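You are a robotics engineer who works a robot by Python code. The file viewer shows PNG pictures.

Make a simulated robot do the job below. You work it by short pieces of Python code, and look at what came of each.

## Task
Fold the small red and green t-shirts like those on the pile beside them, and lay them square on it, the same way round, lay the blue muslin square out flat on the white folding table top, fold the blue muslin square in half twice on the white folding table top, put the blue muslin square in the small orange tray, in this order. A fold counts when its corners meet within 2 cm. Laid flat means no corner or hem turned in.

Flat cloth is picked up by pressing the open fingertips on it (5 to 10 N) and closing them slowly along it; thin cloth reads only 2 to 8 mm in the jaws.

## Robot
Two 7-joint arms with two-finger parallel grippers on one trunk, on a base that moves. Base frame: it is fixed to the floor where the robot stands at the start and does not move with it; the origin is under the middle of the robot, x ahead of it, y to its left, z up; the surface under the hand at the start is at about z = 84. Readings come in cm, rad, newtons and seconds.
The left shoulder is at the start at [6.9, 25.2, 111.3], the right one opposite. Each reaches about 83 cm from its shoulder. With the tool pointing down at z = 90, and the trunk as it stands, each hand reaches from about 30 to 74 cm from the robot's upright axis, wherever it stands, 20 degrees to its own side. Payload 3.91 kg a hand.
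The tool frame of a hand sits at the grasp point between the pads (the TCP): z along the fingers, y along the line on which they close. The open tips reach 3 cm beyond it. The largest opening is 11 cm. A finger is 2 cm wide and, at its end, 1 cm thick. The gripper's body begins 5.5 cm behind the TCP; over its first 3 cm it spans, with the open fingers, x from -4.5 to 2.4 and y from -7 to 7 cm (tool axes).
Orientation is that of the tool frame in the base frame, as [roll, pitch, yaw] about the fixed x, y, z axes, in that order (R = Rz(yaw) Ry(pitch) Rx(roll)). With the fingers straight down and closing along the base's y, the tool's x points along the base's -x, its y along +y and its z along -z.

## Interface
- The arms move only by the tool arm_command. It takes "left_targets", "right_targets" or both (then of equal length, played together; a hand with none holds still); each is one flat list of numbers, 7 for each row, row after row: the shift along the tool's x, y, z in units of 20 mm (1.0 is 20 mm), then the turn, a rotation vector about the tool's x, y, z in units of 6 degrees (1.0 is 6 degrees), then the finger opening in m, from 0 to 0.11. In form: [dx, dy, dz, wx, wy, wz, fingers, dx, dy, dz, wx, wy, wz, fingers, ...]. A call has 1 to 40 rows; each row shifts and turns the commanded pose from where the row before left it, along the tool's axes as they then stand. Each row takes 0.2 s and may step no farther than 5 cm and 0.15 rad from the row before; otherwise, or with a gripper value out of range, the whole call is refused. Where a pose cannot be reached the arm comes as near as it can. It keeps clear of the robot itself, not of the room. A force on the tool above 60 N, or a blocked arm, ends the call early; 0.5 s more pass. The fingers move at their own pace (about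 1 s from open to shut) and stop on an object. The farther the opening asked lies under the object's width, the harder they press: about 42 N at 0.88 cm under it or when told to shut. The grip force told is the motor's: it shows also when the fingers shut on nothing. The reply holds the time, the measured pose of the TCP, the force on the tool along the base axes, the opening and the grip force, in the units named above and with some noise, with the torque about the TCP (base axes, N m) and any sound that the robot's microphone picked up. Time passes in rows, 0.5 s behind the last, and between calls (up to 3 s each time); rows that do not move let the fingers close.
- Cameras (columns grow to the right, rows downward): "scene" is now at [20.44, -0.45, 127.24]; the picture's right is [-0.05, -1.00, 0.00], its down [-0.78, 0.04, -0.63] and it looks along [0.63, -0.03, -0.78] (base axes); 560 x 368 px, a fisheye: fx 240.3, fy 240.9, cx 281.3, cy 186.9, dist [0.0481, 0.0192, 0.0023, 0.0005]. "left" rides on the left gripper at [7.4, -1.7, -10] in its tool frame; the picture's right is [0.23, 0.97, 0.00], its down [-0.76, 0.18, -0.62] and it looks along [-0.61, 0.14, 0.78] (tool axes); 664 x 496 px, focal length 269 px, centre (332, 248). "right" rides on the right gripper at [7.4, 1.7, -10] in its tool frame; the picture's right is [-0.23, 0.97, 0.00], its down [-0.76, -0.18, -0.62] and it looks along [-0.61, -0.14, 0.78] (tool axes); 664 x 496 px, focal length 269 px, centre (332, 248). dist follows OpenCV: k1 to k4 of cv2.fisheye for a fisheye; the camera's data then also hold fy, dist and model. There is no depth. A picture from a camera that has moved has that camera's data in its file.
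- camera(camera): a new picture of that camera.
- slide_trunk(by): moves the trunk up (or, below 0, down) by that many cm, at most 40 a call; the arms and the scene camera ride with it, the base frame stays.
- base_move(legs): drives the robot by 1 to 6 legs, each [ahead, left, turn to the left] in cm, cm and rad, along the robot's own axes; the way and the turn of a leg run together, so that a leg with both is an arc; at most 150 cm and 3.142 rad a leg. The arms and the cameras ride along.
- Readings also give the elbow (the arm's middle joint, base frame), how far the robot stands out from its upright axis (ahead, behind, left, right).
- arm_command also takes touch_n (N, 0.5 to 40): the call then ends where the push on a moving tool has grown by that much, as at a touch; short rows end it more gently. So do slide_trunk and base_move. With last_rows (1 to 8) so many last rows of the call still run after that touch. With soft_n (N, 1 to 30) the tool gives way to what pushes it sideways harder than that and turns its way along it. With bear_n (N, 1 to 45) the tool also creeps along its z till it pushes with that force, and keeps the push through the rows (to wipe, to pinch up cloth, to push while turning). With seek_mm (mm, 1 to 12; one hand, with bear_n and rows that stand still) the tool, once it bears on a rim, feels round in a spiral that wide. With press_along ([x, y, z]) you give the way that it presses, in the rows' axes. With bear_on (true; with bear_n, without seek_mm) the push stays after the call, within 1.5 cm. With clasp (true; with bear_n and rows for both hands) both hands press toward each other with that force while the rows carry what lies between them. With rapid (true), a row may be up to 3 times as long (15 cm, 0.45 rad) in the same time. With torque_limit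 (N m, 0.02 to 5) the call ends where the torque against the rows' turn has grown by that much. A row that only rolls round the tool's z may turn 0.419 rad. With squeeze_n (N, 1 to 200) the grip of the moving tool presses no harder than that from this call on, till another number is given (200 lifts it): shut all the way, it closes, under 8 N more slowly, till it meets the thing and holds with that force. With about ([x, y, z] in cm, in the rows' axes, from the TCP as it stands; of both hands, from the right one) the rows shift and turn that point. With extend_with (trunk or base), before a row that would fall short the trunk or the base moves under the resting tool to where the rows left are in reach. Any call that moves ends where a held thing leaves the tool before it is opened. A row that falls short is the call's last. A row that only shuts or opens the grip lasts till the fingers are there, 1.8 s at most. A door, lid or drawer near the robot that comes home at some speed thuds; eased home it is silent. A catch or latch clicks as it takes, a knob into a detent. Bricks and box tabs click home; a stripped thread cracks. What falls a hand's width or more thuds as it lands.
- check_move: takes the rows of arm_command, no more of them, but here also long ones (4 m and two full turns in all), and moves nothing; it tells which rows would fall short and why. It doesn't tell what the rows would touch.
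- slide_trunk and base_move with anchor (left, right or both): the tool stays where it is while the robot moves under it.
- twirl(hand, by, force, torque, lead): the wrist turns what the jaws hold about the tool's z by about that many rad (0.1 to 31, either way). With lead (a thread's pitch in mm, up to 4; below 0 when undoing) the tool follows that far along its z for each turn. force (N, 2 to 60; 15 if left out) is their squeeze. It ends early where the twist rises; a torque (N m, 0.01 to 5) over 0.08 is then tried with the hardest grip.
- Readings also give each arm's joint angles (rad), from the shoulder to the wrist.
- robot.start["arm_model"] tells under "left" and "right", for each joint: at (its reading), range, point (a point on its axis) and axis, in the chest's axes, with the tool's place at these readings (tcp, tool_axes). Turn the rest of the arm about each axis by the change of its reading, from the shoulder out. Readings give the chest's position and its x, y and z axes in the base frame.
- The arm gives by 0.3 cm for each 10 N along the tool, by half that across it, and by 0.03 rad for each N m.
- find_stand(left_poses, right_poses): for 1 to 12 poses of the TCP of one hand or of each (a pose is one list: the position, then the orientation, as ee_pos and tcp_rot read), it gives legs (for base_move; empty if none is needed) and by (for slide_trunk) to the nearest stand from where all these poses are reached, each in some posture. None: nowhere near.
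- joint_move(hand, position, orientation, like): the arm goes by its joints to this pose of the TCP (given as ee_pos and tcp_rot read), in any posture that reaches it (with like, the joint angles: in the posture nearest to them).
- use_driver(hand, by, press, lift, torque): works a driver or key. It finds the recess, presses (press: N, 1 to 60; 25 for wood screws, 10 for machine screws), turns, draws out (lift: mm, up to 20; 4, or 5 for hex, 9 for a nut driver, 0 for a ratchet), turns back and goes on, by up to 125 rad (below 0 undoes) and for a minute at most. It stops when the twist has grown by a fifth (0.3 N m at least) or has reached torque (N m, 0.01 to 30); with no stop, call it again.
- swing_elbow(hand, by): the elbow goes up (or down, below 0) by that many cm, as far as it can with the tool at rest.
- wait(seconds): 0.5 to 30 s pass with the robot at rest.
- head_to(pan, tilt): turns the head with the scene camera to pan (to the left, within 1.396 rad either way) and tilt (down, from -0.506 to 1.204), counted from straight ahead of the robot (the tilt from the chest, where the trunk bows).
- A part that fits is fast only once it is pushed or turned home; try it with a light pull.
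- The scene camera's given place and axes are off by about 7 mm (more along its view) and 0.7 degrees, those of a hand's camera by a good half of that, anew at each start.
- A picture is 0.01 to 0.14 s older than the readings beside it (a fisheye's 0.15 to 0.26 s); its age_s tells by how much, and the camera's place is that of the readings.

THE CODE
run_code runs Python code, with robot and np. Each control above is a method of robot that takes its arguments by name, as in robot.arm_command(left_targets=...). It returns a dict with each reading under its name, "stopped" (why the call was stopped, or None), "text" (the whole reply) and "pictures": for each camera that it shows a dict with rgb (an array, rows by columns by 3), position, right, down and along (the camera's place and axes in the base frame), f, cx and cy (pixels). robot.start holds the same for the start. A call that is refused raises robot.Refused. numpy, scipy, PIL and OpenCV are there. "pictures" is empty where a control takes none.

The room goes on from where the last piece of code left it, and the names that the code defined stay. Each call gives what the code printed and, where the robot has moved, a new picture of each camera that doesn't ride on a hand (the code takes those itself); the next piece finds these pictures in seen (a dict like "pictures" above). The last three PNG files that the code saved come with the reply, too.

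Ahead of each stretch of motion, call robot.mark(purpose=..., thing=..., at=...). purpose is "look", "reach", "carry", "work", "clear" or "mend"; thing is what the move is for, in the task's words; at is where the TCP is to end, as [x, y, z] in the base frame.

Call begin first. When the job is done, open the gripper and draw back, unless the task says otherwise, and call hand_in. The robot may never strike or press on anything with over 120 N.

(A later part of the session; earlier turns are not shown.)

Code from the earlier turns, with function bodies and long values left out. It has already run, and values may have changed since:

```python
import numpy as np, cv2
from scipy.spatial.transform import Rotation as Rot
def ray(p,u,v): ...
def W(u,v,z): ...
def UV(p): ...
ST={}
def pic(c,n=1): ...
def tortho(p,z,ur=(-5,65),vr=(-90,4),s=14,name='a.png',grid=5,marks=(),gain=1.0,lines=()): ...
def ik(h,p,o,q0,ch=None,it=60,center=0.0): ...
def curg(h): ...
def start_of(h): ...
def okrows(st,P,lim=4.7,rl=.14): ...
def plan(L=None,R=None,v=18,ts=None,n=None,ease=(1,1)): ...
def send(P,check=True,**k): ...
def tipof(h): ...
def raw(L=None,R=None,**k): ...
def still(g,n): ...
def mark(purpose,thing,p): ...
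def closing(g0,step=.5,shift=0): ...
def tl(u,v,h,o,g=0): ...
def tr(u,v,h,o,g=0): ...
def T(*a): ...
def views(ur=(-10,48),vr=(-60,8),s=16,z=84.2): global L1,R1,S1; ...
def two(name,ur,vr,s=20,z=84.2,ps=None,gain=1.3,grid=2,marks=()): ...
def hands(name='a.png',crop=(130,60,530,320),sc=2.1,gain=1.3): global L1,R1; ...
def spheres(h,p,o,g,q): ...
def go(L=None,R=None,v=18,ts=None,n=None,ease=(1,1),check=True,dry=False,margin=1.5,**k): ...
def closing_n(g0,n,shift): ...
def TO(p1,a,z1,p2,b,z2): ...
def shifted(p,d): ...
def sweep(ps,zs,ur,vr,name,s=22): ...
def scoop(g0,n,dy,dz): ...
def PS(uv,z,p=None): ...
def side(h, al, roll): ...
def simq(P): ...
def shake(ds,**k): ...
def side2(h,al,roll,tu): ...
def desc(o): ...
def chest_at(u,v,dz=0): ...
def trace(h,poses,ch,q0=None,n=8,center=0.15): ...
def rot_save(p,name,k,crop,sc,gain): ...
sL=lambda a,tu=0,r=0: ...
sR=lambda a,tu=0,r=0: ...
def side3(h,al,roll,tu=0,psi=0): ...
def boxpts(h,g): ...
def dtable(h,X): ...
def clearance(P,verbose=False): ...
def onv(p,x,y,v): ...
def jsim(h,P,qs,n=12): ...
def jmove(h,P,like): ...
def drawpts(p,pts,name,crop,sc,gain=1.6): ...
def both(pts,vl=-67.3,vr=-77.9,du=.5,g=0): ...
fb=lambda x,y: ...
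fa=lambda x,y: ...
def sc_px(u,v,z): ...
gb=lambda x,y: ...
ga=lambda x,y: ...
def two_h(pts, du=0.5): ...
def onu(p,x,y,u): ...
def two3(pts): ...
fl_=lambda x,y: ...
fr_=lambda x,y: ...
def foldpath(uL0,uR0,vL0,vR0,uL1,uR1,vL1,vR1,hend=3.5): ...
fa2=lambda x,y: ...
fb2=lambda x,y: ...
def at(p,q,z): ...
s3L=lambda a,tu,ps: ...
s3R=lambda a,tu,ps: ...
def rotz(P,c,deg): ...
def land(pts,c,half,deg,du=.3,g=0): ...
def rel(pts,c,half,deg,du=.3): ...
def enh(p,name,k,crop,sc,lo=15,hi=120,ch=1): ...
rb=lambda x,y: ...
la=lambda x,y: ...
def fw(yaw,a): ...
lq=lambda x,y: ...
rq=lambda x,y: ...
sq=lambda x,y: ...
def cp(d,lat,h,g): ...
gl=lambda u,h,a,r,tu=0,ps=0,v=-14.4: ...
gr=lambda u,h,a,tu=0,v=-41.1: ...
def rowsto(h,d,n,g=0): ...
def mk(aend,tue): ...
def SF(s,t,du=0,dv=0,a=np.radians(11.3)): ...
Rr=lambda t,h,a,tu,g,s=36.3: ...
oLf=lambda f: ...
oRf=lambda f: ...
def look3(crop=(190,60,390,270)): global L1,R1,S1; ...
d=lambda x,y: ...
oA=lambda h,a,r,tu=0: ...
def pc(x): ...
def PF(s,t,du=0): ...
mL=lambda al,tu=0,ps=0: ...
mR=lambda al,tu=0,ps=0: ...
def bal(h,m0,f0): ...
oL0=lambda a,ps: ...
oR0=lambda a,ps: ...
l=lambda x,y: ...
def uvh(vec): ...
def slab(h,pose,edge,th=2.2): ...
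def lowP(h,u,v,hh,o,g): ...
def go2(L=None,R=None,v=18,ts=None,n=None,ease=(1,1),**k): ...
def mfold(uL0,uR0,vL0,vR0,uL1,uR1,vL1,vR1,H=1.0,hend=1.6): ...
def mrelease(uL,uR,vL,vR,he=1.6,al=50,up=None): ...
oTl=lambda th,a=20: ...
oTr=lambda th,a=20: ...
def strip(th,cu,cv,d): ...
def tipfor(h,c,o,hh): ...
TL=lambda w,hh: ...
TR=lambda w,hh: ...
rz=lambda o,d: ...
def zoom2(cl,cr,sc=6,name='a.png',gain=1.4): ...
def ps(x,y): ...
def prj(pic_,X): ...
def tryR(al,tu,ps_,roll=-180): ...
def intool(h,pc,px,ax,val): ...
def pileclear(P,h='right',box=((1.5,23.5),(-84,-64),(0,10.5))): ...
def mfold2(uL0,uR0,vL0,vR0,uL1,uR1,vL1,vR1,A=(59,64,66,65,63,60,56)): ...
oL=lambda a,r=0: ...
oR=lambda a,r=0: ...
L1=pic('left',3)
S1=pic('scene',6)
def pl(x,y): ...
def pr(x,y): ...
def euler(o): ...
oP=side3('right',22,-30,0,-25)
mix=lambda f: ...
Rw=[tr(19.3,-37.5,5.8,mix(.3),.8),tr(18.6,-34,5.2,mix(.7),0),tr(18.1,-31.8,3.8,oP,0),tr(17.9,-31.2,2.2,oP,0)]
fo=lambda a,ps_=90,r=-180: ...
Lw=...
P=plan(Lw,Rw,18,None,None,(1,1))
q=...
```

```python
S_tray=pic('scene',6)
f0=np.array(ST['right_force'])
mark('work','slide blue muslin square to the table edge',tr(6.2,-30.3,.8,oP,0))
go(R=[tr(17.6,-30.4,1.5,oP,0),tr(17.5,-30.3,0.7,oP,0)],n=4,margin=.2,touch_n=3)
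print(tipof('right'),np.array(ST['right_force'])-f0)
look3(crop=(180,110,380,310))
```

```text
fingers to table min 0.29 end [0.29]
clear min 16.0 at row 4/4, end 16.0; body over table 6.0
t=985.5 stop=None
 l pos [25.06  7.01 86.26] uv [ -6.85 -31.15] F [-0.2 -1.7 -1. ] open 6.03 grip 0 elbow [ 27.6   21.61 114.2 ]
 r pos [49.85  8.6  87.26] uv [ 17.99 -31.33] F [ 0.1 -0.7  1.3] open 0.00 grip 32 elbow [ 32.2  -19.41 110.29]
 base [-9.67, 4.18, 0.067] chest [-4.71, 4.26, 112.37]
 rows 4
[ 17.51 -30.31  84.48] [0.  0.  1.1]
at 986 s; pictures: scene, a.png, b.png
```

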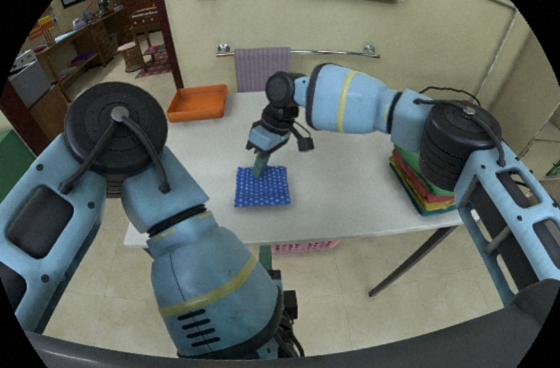

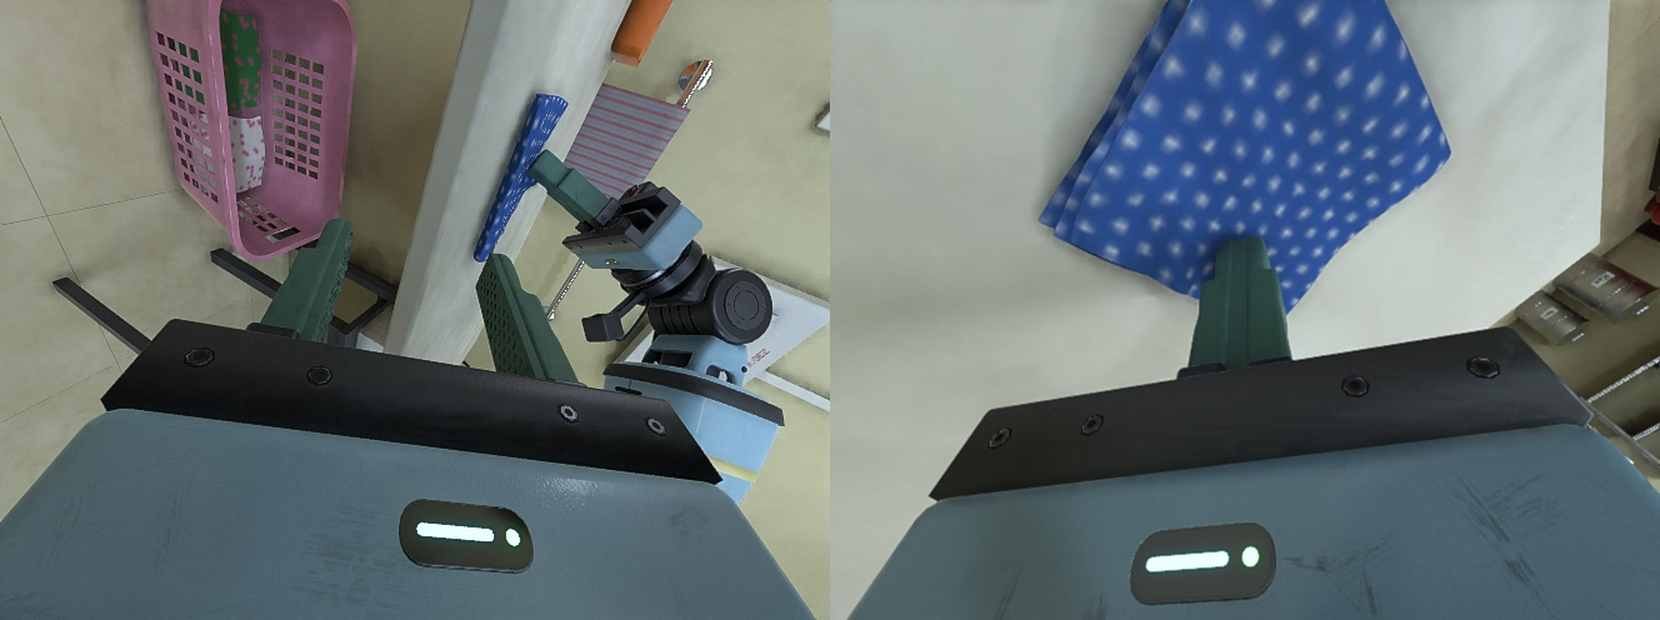

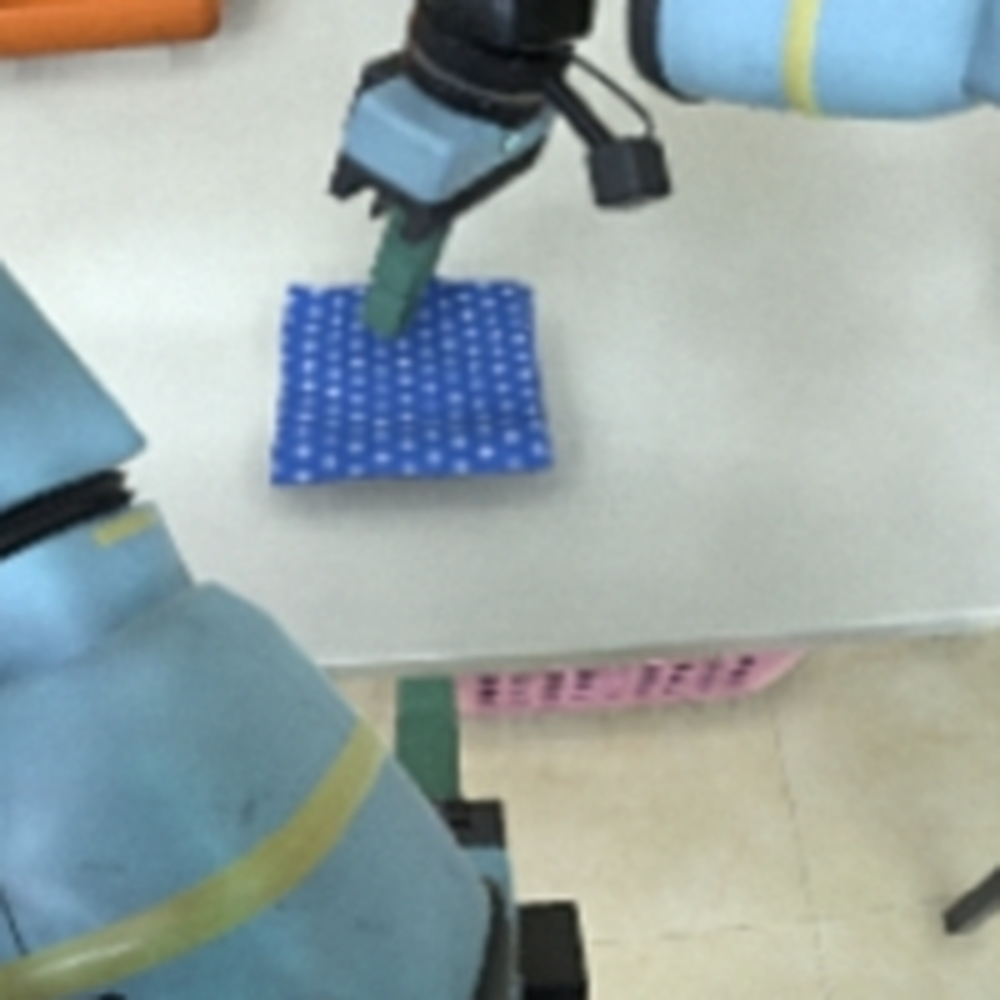

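```python
go(R=[tr(11.7,-30.3,0.68,oP,0)],n=8,margin=.2,bear_n=3)
print(tipof('right'),np.array(ST['right_force'])-f0)
look3(crop=(180,110,380,310))
tortho(S1,84.5,name='d.png',ur=(-8,22),vr=(-46,-16),s=25,gain=1.2)
```

```text
fingers to table min 0.27 end [0.27]
clear min 10.7 at row 8/8, end 10.7; body over table 5.9
t=987.5 stop=None
 l pos [25.06  7.01 86.26] uv [ -6.85 -31.15] F [-0.4 -1.6 -1. ] open 6.03 grip 0 elbow [ 27.6   21.61 114.2 ]
 r pos [44.01  8.15 87.31] uv [ 12.13 -31.36] F [ 0.4 -0.6  0.4] open 0.00 grip 33 elbow [ 32.11 -23.99 111.41]
 base [-9.67, 4.18, 0.067] chest [-4.71, 4.26, 112.37]
 rows 8
[ 11.68 -30.35  84.52] [0.3 0.1 0.2]
at 988 s; pictures: scene, a.png, b.png, d.png
```

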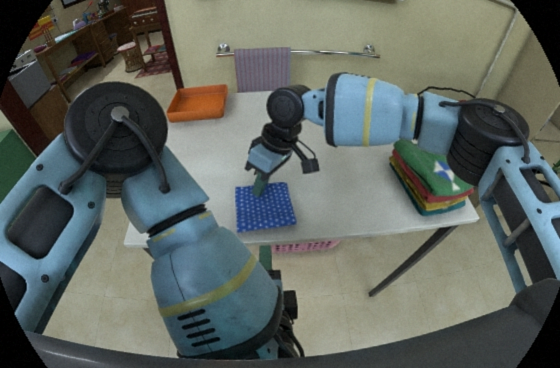

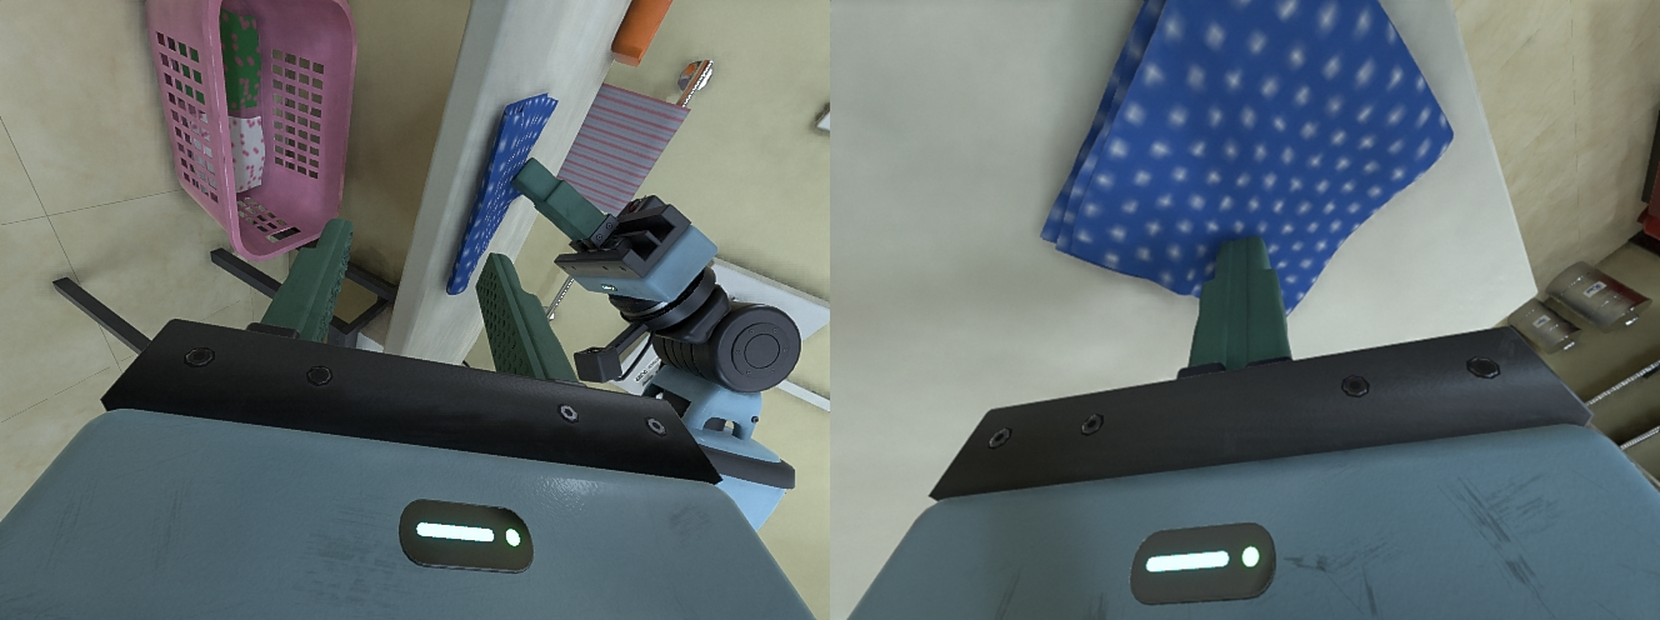

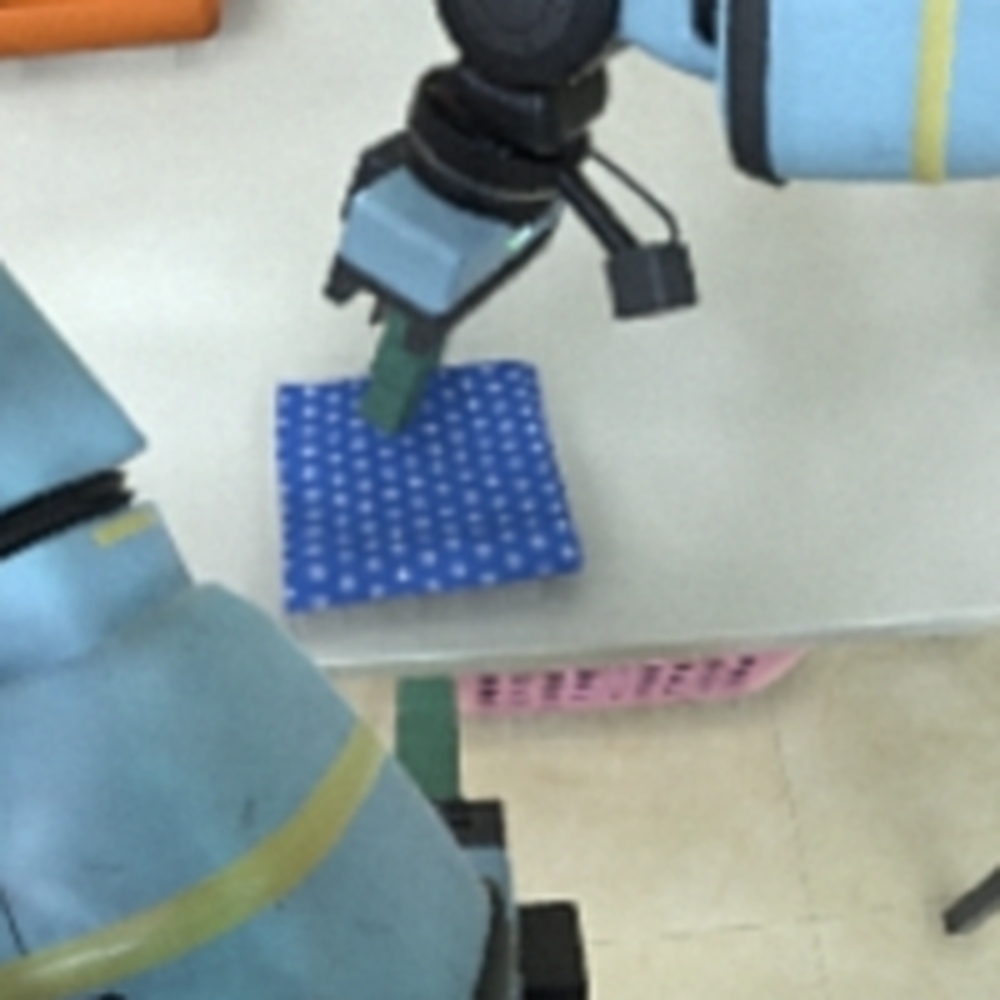

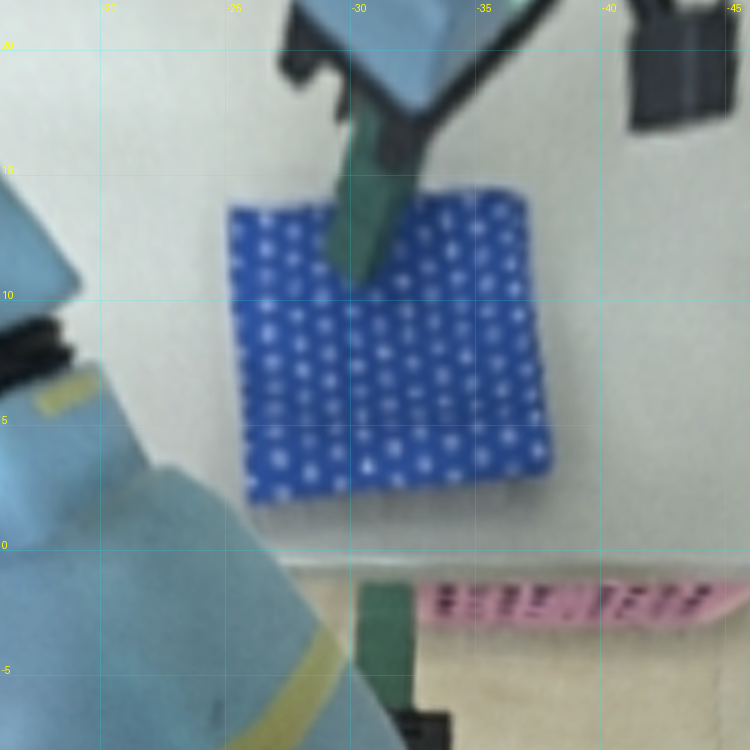

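```python
oP2=Rot.from_euler('z',np.radians(-6))*oP
go(R=[tr(5.65,-32.6,0.66,oP2,0)],n=9,margin=.2,bear_n=3)
print(tipof('right'),np.array(ST['right_force'])-f0)
look3(crop=(180,110,380,310))
tortho(S1,84.5,name='d.png',ur=(-8,22),vr=(-46,-16),s=25,gain=1.2)
```

```text
fingers to table min 0.25 end [0.25]
clear min 6.2 at row 9/9, end 6.2; body over table 5.9
t=989.7 stop=None
 l pos [25.05  7.01 86.26] uv [ -6.86 -31.15] F [-0.2 -1.6 -1. ] open 6.03 grip 0 elbow [ 27.6   21.61 114.2 ]
 r pos [38.02  5.42 87.28] uv [  5.97 -33.66] F [0.9 0.  2.7] open 0.00 grip 32 elbow [ 31.01 -29.5  112.59]
 base [-9.67, 4.18, 0.067] chest [-4.73, 4.27, 112.37]
 rows 9
[  5.6  -32.58  84.51] [0.8 0.7 2.5]
at 990 s; pictures: scene, a.png, b.png, d.png
```

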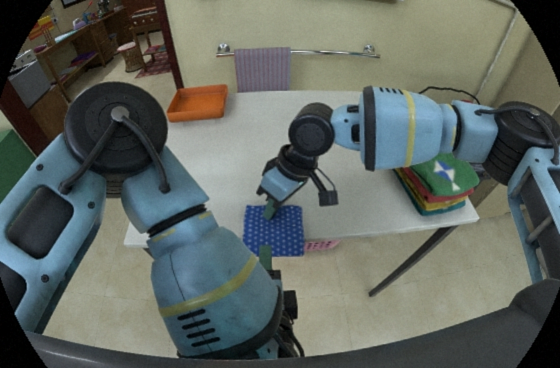

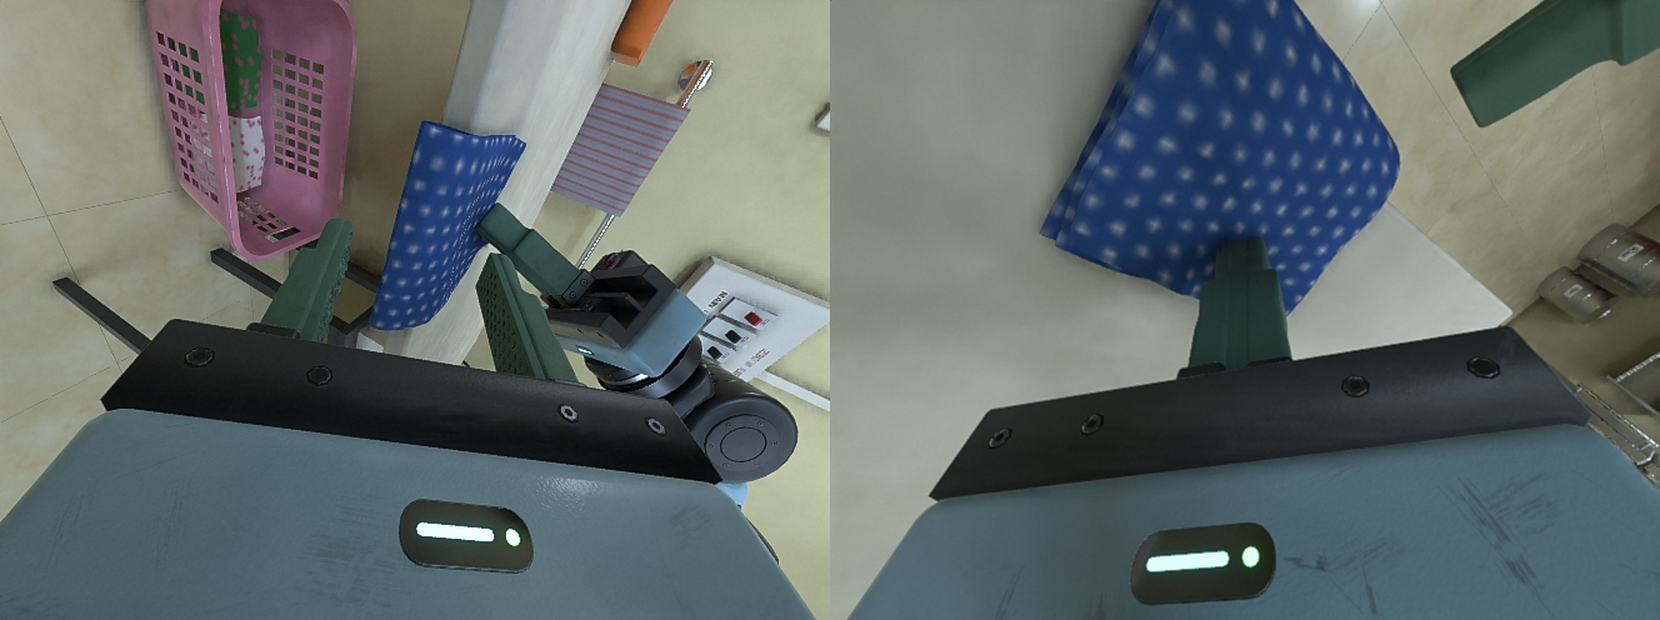

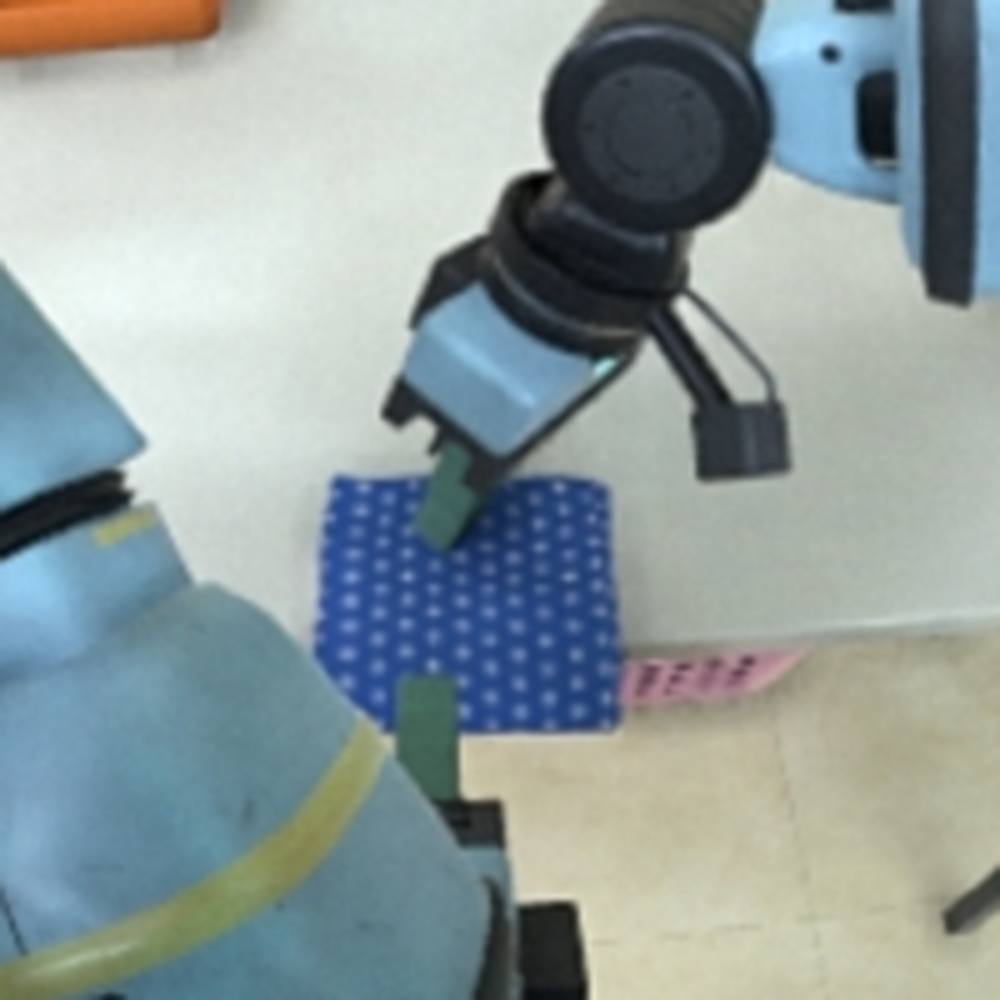

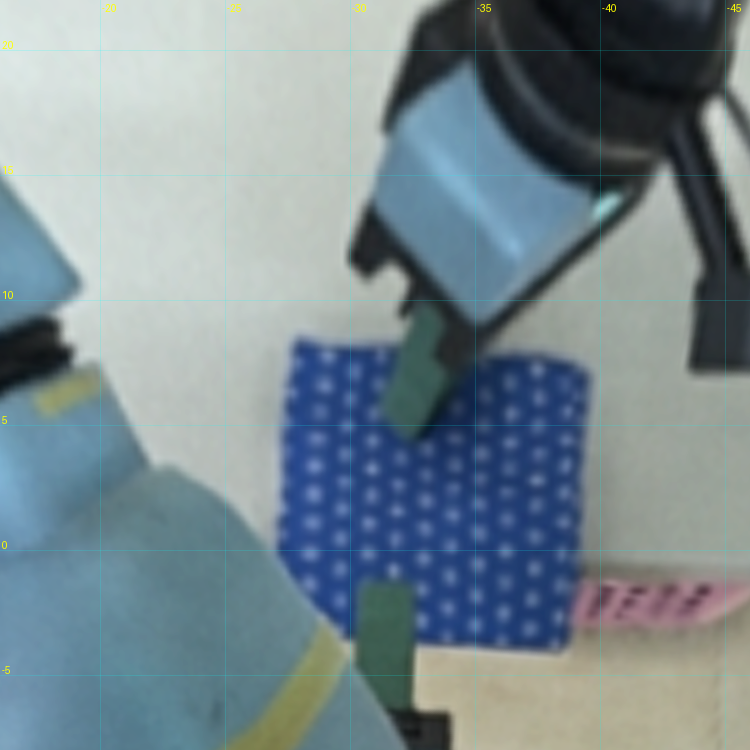

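```python
k=1.25
print('left end',[onv(L1,x/k,y/k,-26.75) for x,y in[(423,121),(440,124),(480,138),(515,134)]])
print('right end',[onv(L1,x/k,y/k,-38.8) for x,y in[(370,325),(395,330),(425,322),(445,297)]])
print('tri right',T((L1,371/k,326/k),(S1,180+619/5,110+730/5)))
print('mid',onv(L1,394/k,232/k,-32.8))
print('edge',at(L1,(500/k,30/k),84.4),at(L1,(408/k,350/k),84.4))
rot_save(L1,'a.png',0,(240,60,460,300),5,1.3)
oC=fo(60,86)
SC=[(-3.6,-32.3,-3.0,5.9),(-.75,-32.8,-3.2,5.7),(-.7,-32.8,-2.0,4.2),(-.6,-32.8,-.7,2.6),(-.55,-32.8,.2,1.3),(-.5,-32.8,.6,0)]
PC=[lowP('left',u,v,h,oC,g) for u,v,h,g in SC]
print([tuple(slab('left',q,.2).values()) for q in PC])
go(L=PC,dry=True,margin=.2,v=8)
```

```text
left end [array([ -0.18, -26.75,  -2.08]), array([  0.67, -26.75,  -1.55]), array([  0.92, -26.75,   0.58]), array([  6.37, -26.75,   0.88])]
right end [array([ -1.89, -38.8 ,  -1.71]), array([ -1.1 , -38.8 ,  -0.23]), array([  1.15, -38.8 ,   0.89]), array([  5.08, -38.8 ,   0.62])]
tri right (array([ -2.76, -38.74,  82.2 ]), array([0.56, 0.56]))
mid [ -0.2  -32.8   -2.32]
edge [ -1.2 -22.9] [  0.  -40.9]
[(2.35, 10.19), (1.26, 7.62), (0.83, 8.17), (0.73, 8.73), (0.74, 9.14), (0.92, 9.3)]
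fingers to table min 0.80 end [1.01]
clear min 1.5 at row 5/8, end 3.7; body over table 7.8
  every row is in reach
at 990 s; pictures: scene, a.png
```

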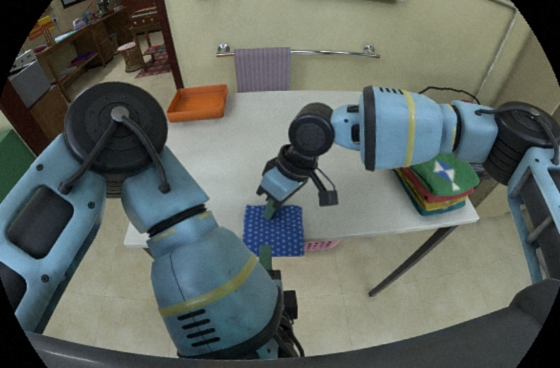

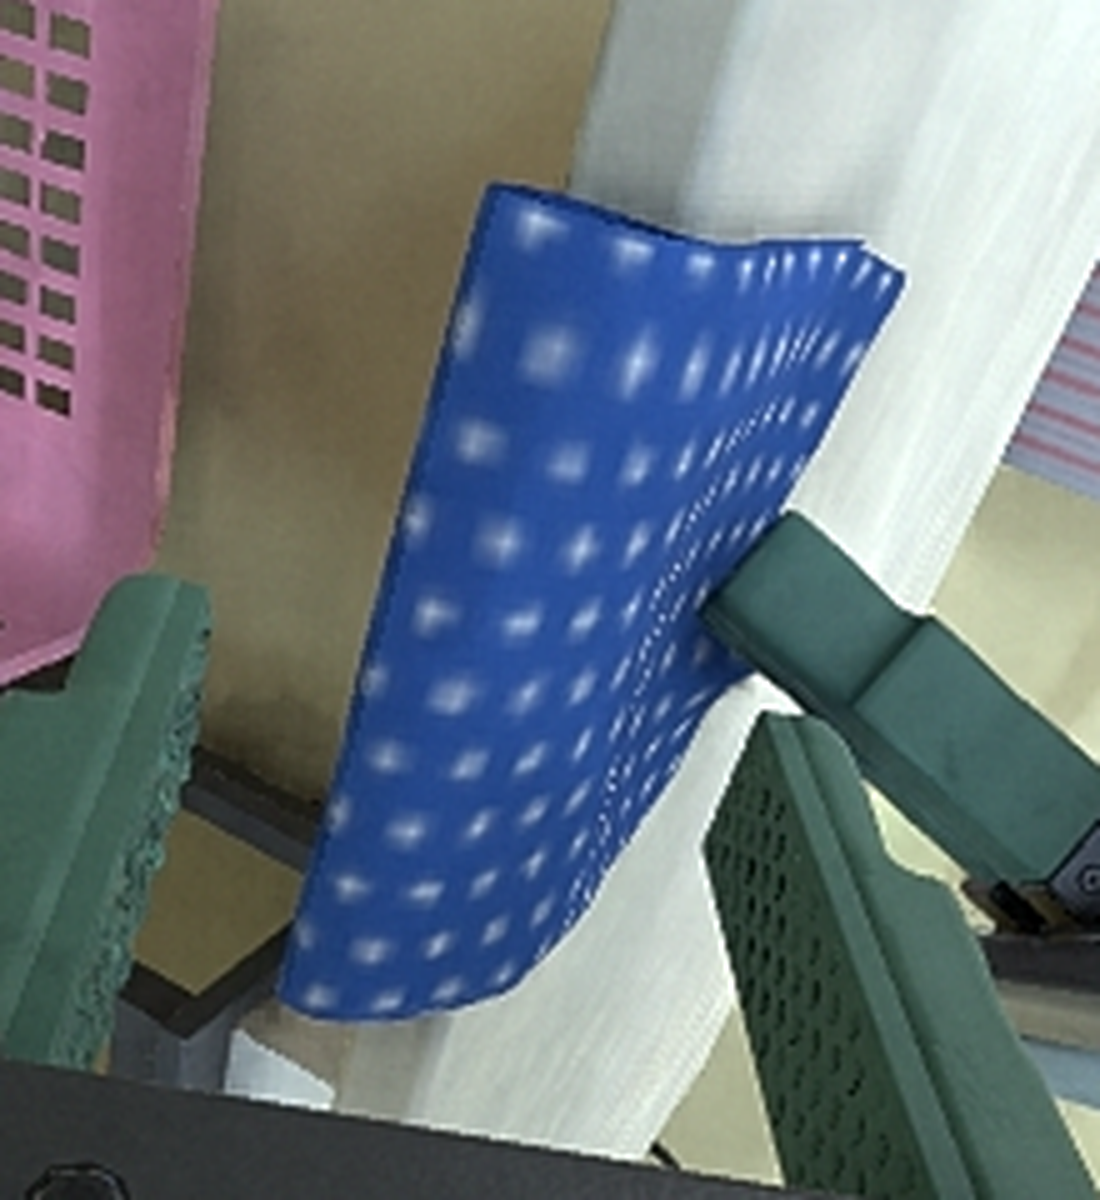

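```python
print('table side',onu(L1,355,93,.2),onu(L1,378,100,.2))
SC=[(-3.4,-32.3,-3.3,5.9,62),(.1,-32.8,-3.8,5.9,66),(-.25,-32.8,-2.9,4.9,66),(-.7,-32.8,-1.7,3.6,66),(-.85,-32.8,-.5,2.3,66),(-.8,-32.8,.3,1.3,66),(-.7,-32.8,.7,0,66)]
PC=[lowP('left',u,v,h,fo(a,86),g) for u,v,h,g,a in SC]
print([tuple(slab('left',q,.2).values()) for q in PC])
go(L=PC,dry=True,margin=.2,v=6)
```

```text
table side [  0.2  -26.31  -1.25] [  0.2  -26.24   0.27]
[(2.15, 10.02), (1.38, 6.92), (0.71, 7.61), (0.83, 8.5), (0.98, 9.13), (1.01, 9.41), (1.09, 9.48)]
fingers to table min 0.21 end [1.23]
clear min 1.2 at row 7/12, end 4.0; body over table 7.2
  every row is in reach
at 990 s; pictures: scene
```

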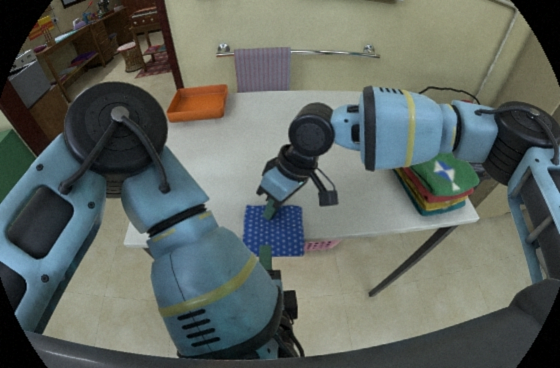

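```python
mark('reach','blue muslin square fold',PC[-1])
go(L=PC[:2],margin=.2,n=7,touch_n=5)
print(tipof('left'),ST['left_joint angles'])
look3(crop=(220,170,330,280))
rot_save(L1,'a.png',0,(220,40,480,340),4,1.3)
```

```text
fingers to table min 0.13 end [0.13]
clear min 1.1 at row 7/7, end 1.1; body over table 7.0
t=993.1 stop=None
 l pos [30.61  5.87 84.55] uv [ -1.39 -32.68] F [-0.2 -1.8 -1.2] open 6.03 grip 0 elbow [ 28.12  23.6  112.79]
 r pos [38.03  5.42 87.27] uv [  5.98 -33.66] F [ 0.7 -0.3  4.1] open 0.00 grip 32 elbow [ 31.1  -29.52 112.5 ]
 base [-9.67, 4.18, 0.067] chest [-4.7, 4.27, 112.31]
 rows 7
[  1.33 -32.88  83.32] [2.183, -0.183, -2.328, 2.171, 0.466, -1.824, 0.995]
at 993 s; pictures: scene, b.png, a.png
```

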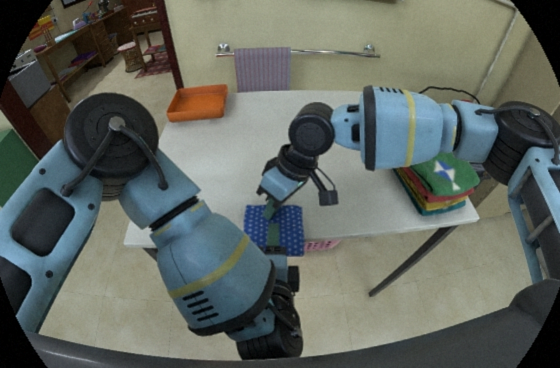

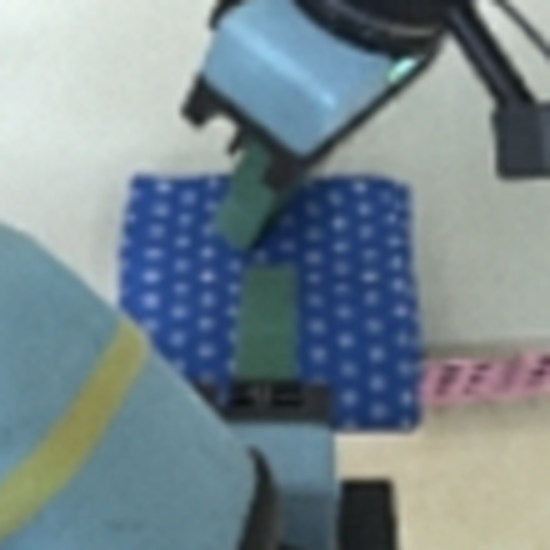

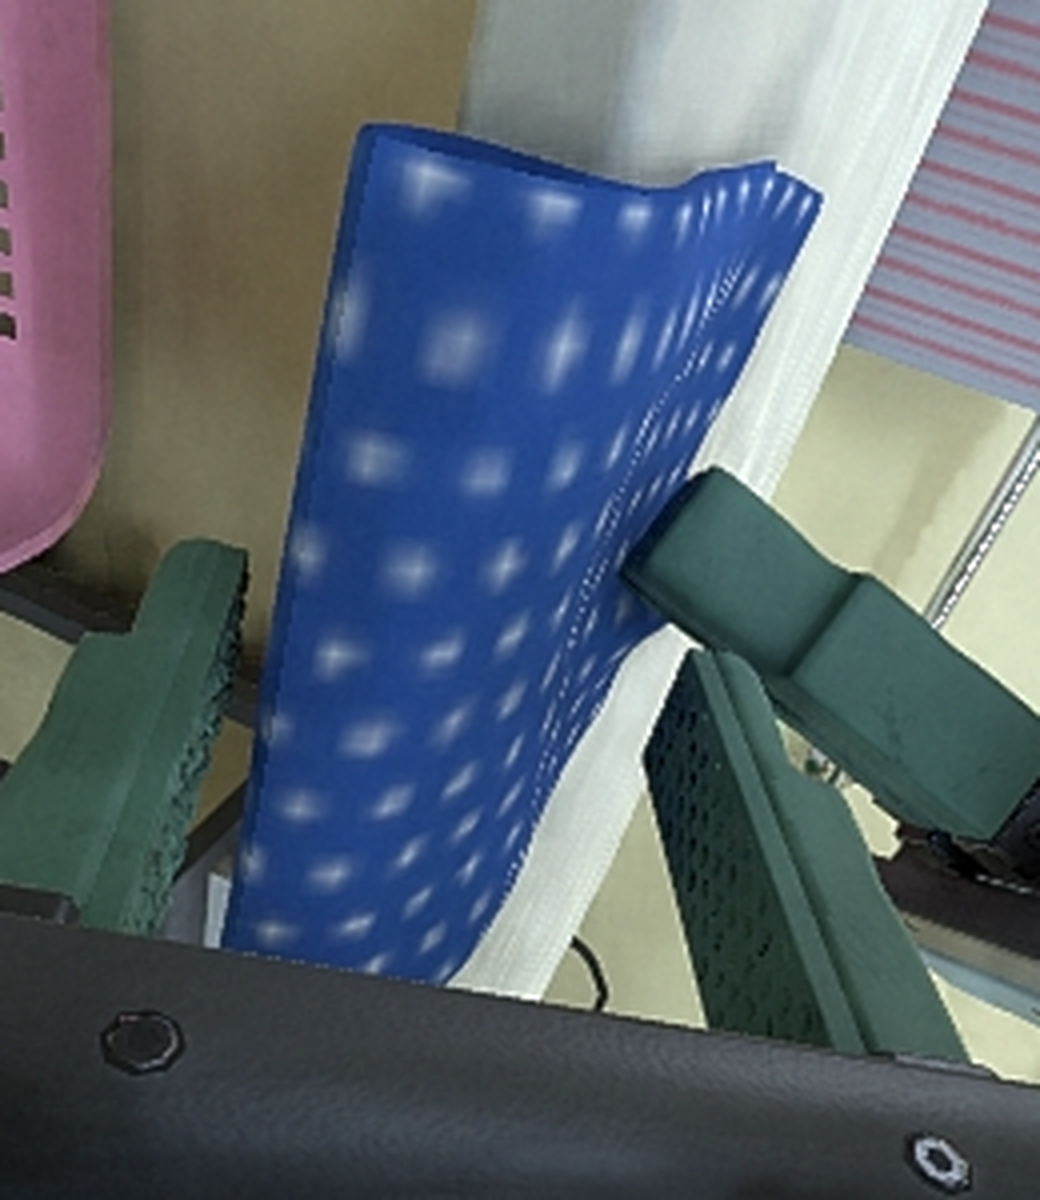

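```python
c0=W(-6.86,-31.15,86.26)+fo(60).apply([7.4,-1.7,-10]);X0=W(-.18,-26.75,83.7-2.08);d0=(X0-c0)/np.linalg.norm(X0-c0)
c1=np.asarray(L1['position']);d1=ray(L1,220+368/4,40+127/4);d1=d1/np.linalg.norm(d1)
A=np.array([d0,-d1]).T;t=np.linalg.lstsq(A,c1-c0,rcond=None)[0];Xa=c0+d0*t[0];Xb=c1+d1*t[1]
print(UV(Xa),Xa[2]-84.4,UV(Xb),Xb[2]-84.4)
for u_ in(-1.5,-2,-2.5): print(onu(L1,220+258/4,40+700/4,u_),onu(L1,220+368/4,40+127/4,u_))
```

```text
[ -4.24 -26.  ] -0.7315292684182282 [ -4.2  -26.08] -0.6228832732565479
[ -1.5  -32.74  -1.7 ] [ -1.5  -26.59  -1.29]
[ -2.   -32.32  -1.43] [ -2.   -26.5   -1.04]
[ -2.5  -31.9   -1.15] [ -2.5  -26.4   -0.79]
at 993 s; pictures: none, as the robot has not moved
```

```python
go(L=PC[2:],margin=.2,n=10,touch_n=6)
print(tipof('left'),ST['left_joint angles'])
look3(crop=(220,170,330,280))
rot_save(L1,'d.png',0,(220,40,480,340),4,1.3)
```

```text
fingers to table min 0.17 end [1.23]
clear min 1.1 at row 1/10, end 4.0; body over table 7.1
t=995.4 stop=None
 l pos [28.6   5.79 86.46] uv [ -3.4  -32.62] F [ 2.2 -1.6 -1.6] open 0.28 grip 38 elbow [ 28.11  23.29 113.31]
 r pos [37.98  5.42 87.28] uv [  5.93 -33.66] F [-1.1 -0.5  3.4] open 0.00 grip 32 elbow [ 31.1  -29.52 112.5 ]
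 base [-9.67, 4.18, 0.067] chest [-4.69, 4.28, 112.31]
 rows 10
[ -0.67 -32.83  85.24] [2.196, -0.19, -2.276, 2.243, 0.501, -1.904, 0.997]
at 995 s; pictures: scene, a.png, b.png, d.png
```

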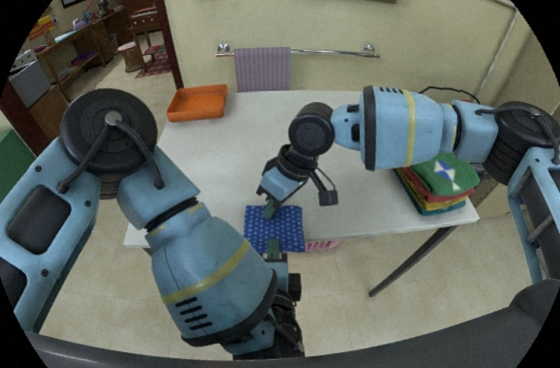

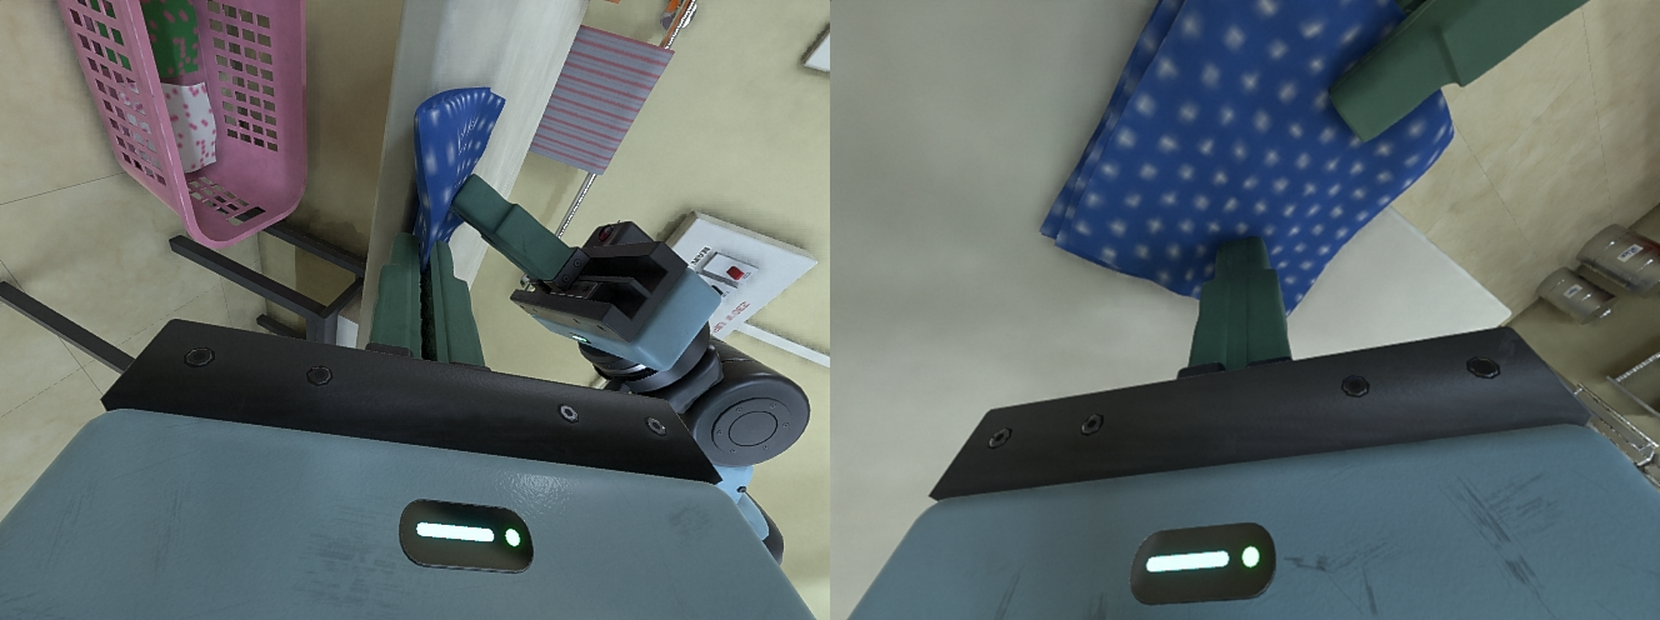

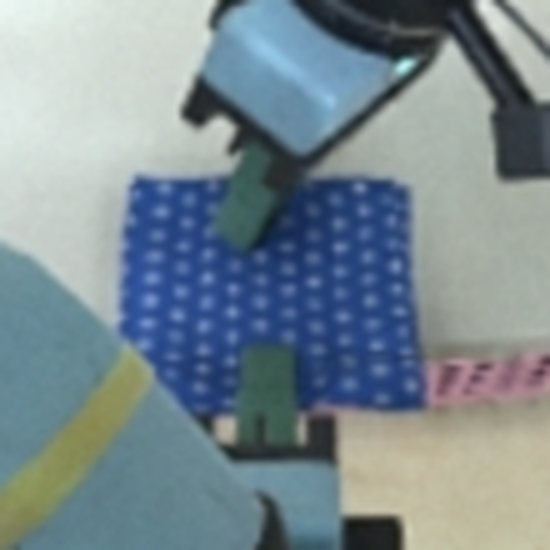

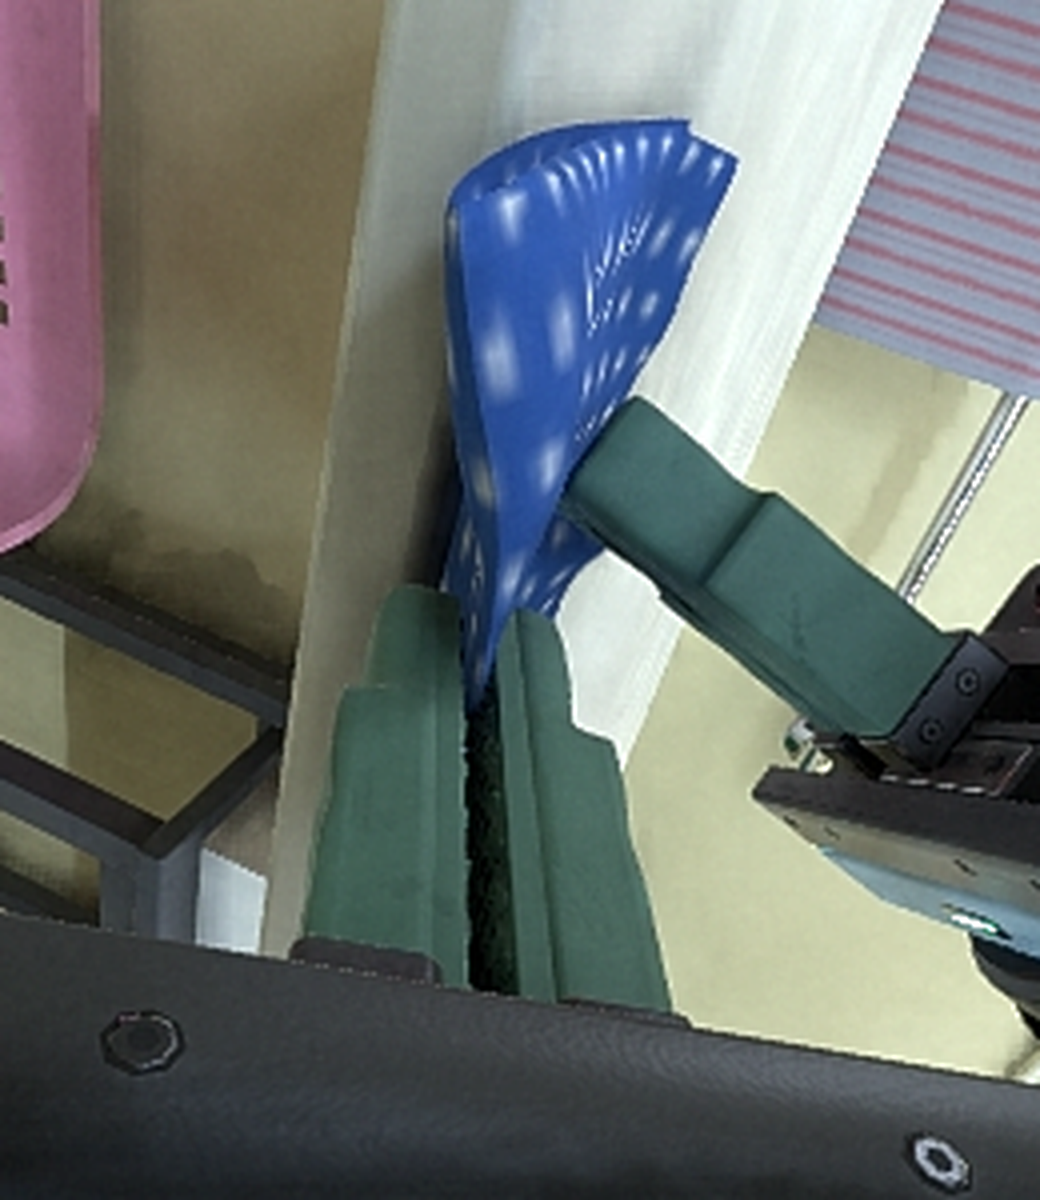

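```python
rot_save(S_tray,'b.png',0,(160,78,240,128),14,1.1)
print('bite',intool('left',L1,(220+478/4,40+712/4),0,1.0),intool('left',L1,(220+460/4,40+597/4),0,1.0),intool('left',L1,(220+515/4,40+612/4),0,1.0))
for u_ in(62,57): print('bracket',onu(S_tray,226,49,u_),'towel',onu(S_tray,235,49,u_),onu(S_tray,237,90,u_))
print('rail tri',T((S_tray,237,49),(L1,672/1.25,50/1.25)))
tortho(S_tray,87.7,name='d.png',ur=(36,66),vr=(-26,4),s=30,gain=1.1)
tortho(S_tray,83.9,name='a.png',ur=(36,66),vr=(-26,4),s=30,gain=1.1)
```

```text
bite [1.   0.09 0.02] [ 1.   -0.1   2.79] [1.   0.65 2.72]
bracket [ 62.   -20.38  15.9 ] towel [ 62.   -23.46  15.66] [ 62.   -22.63  -0.54]
bracket [ 57.   -21.12  17.55] towel [ 57.   -24.01  17.32] [ 57.   -23.23   2.09]
rail tri (array([ 66.67, -22.66,  97.85]), array([1.01, 1.01]))
at 995 s; pictures: b.png, d.png, a.png
```

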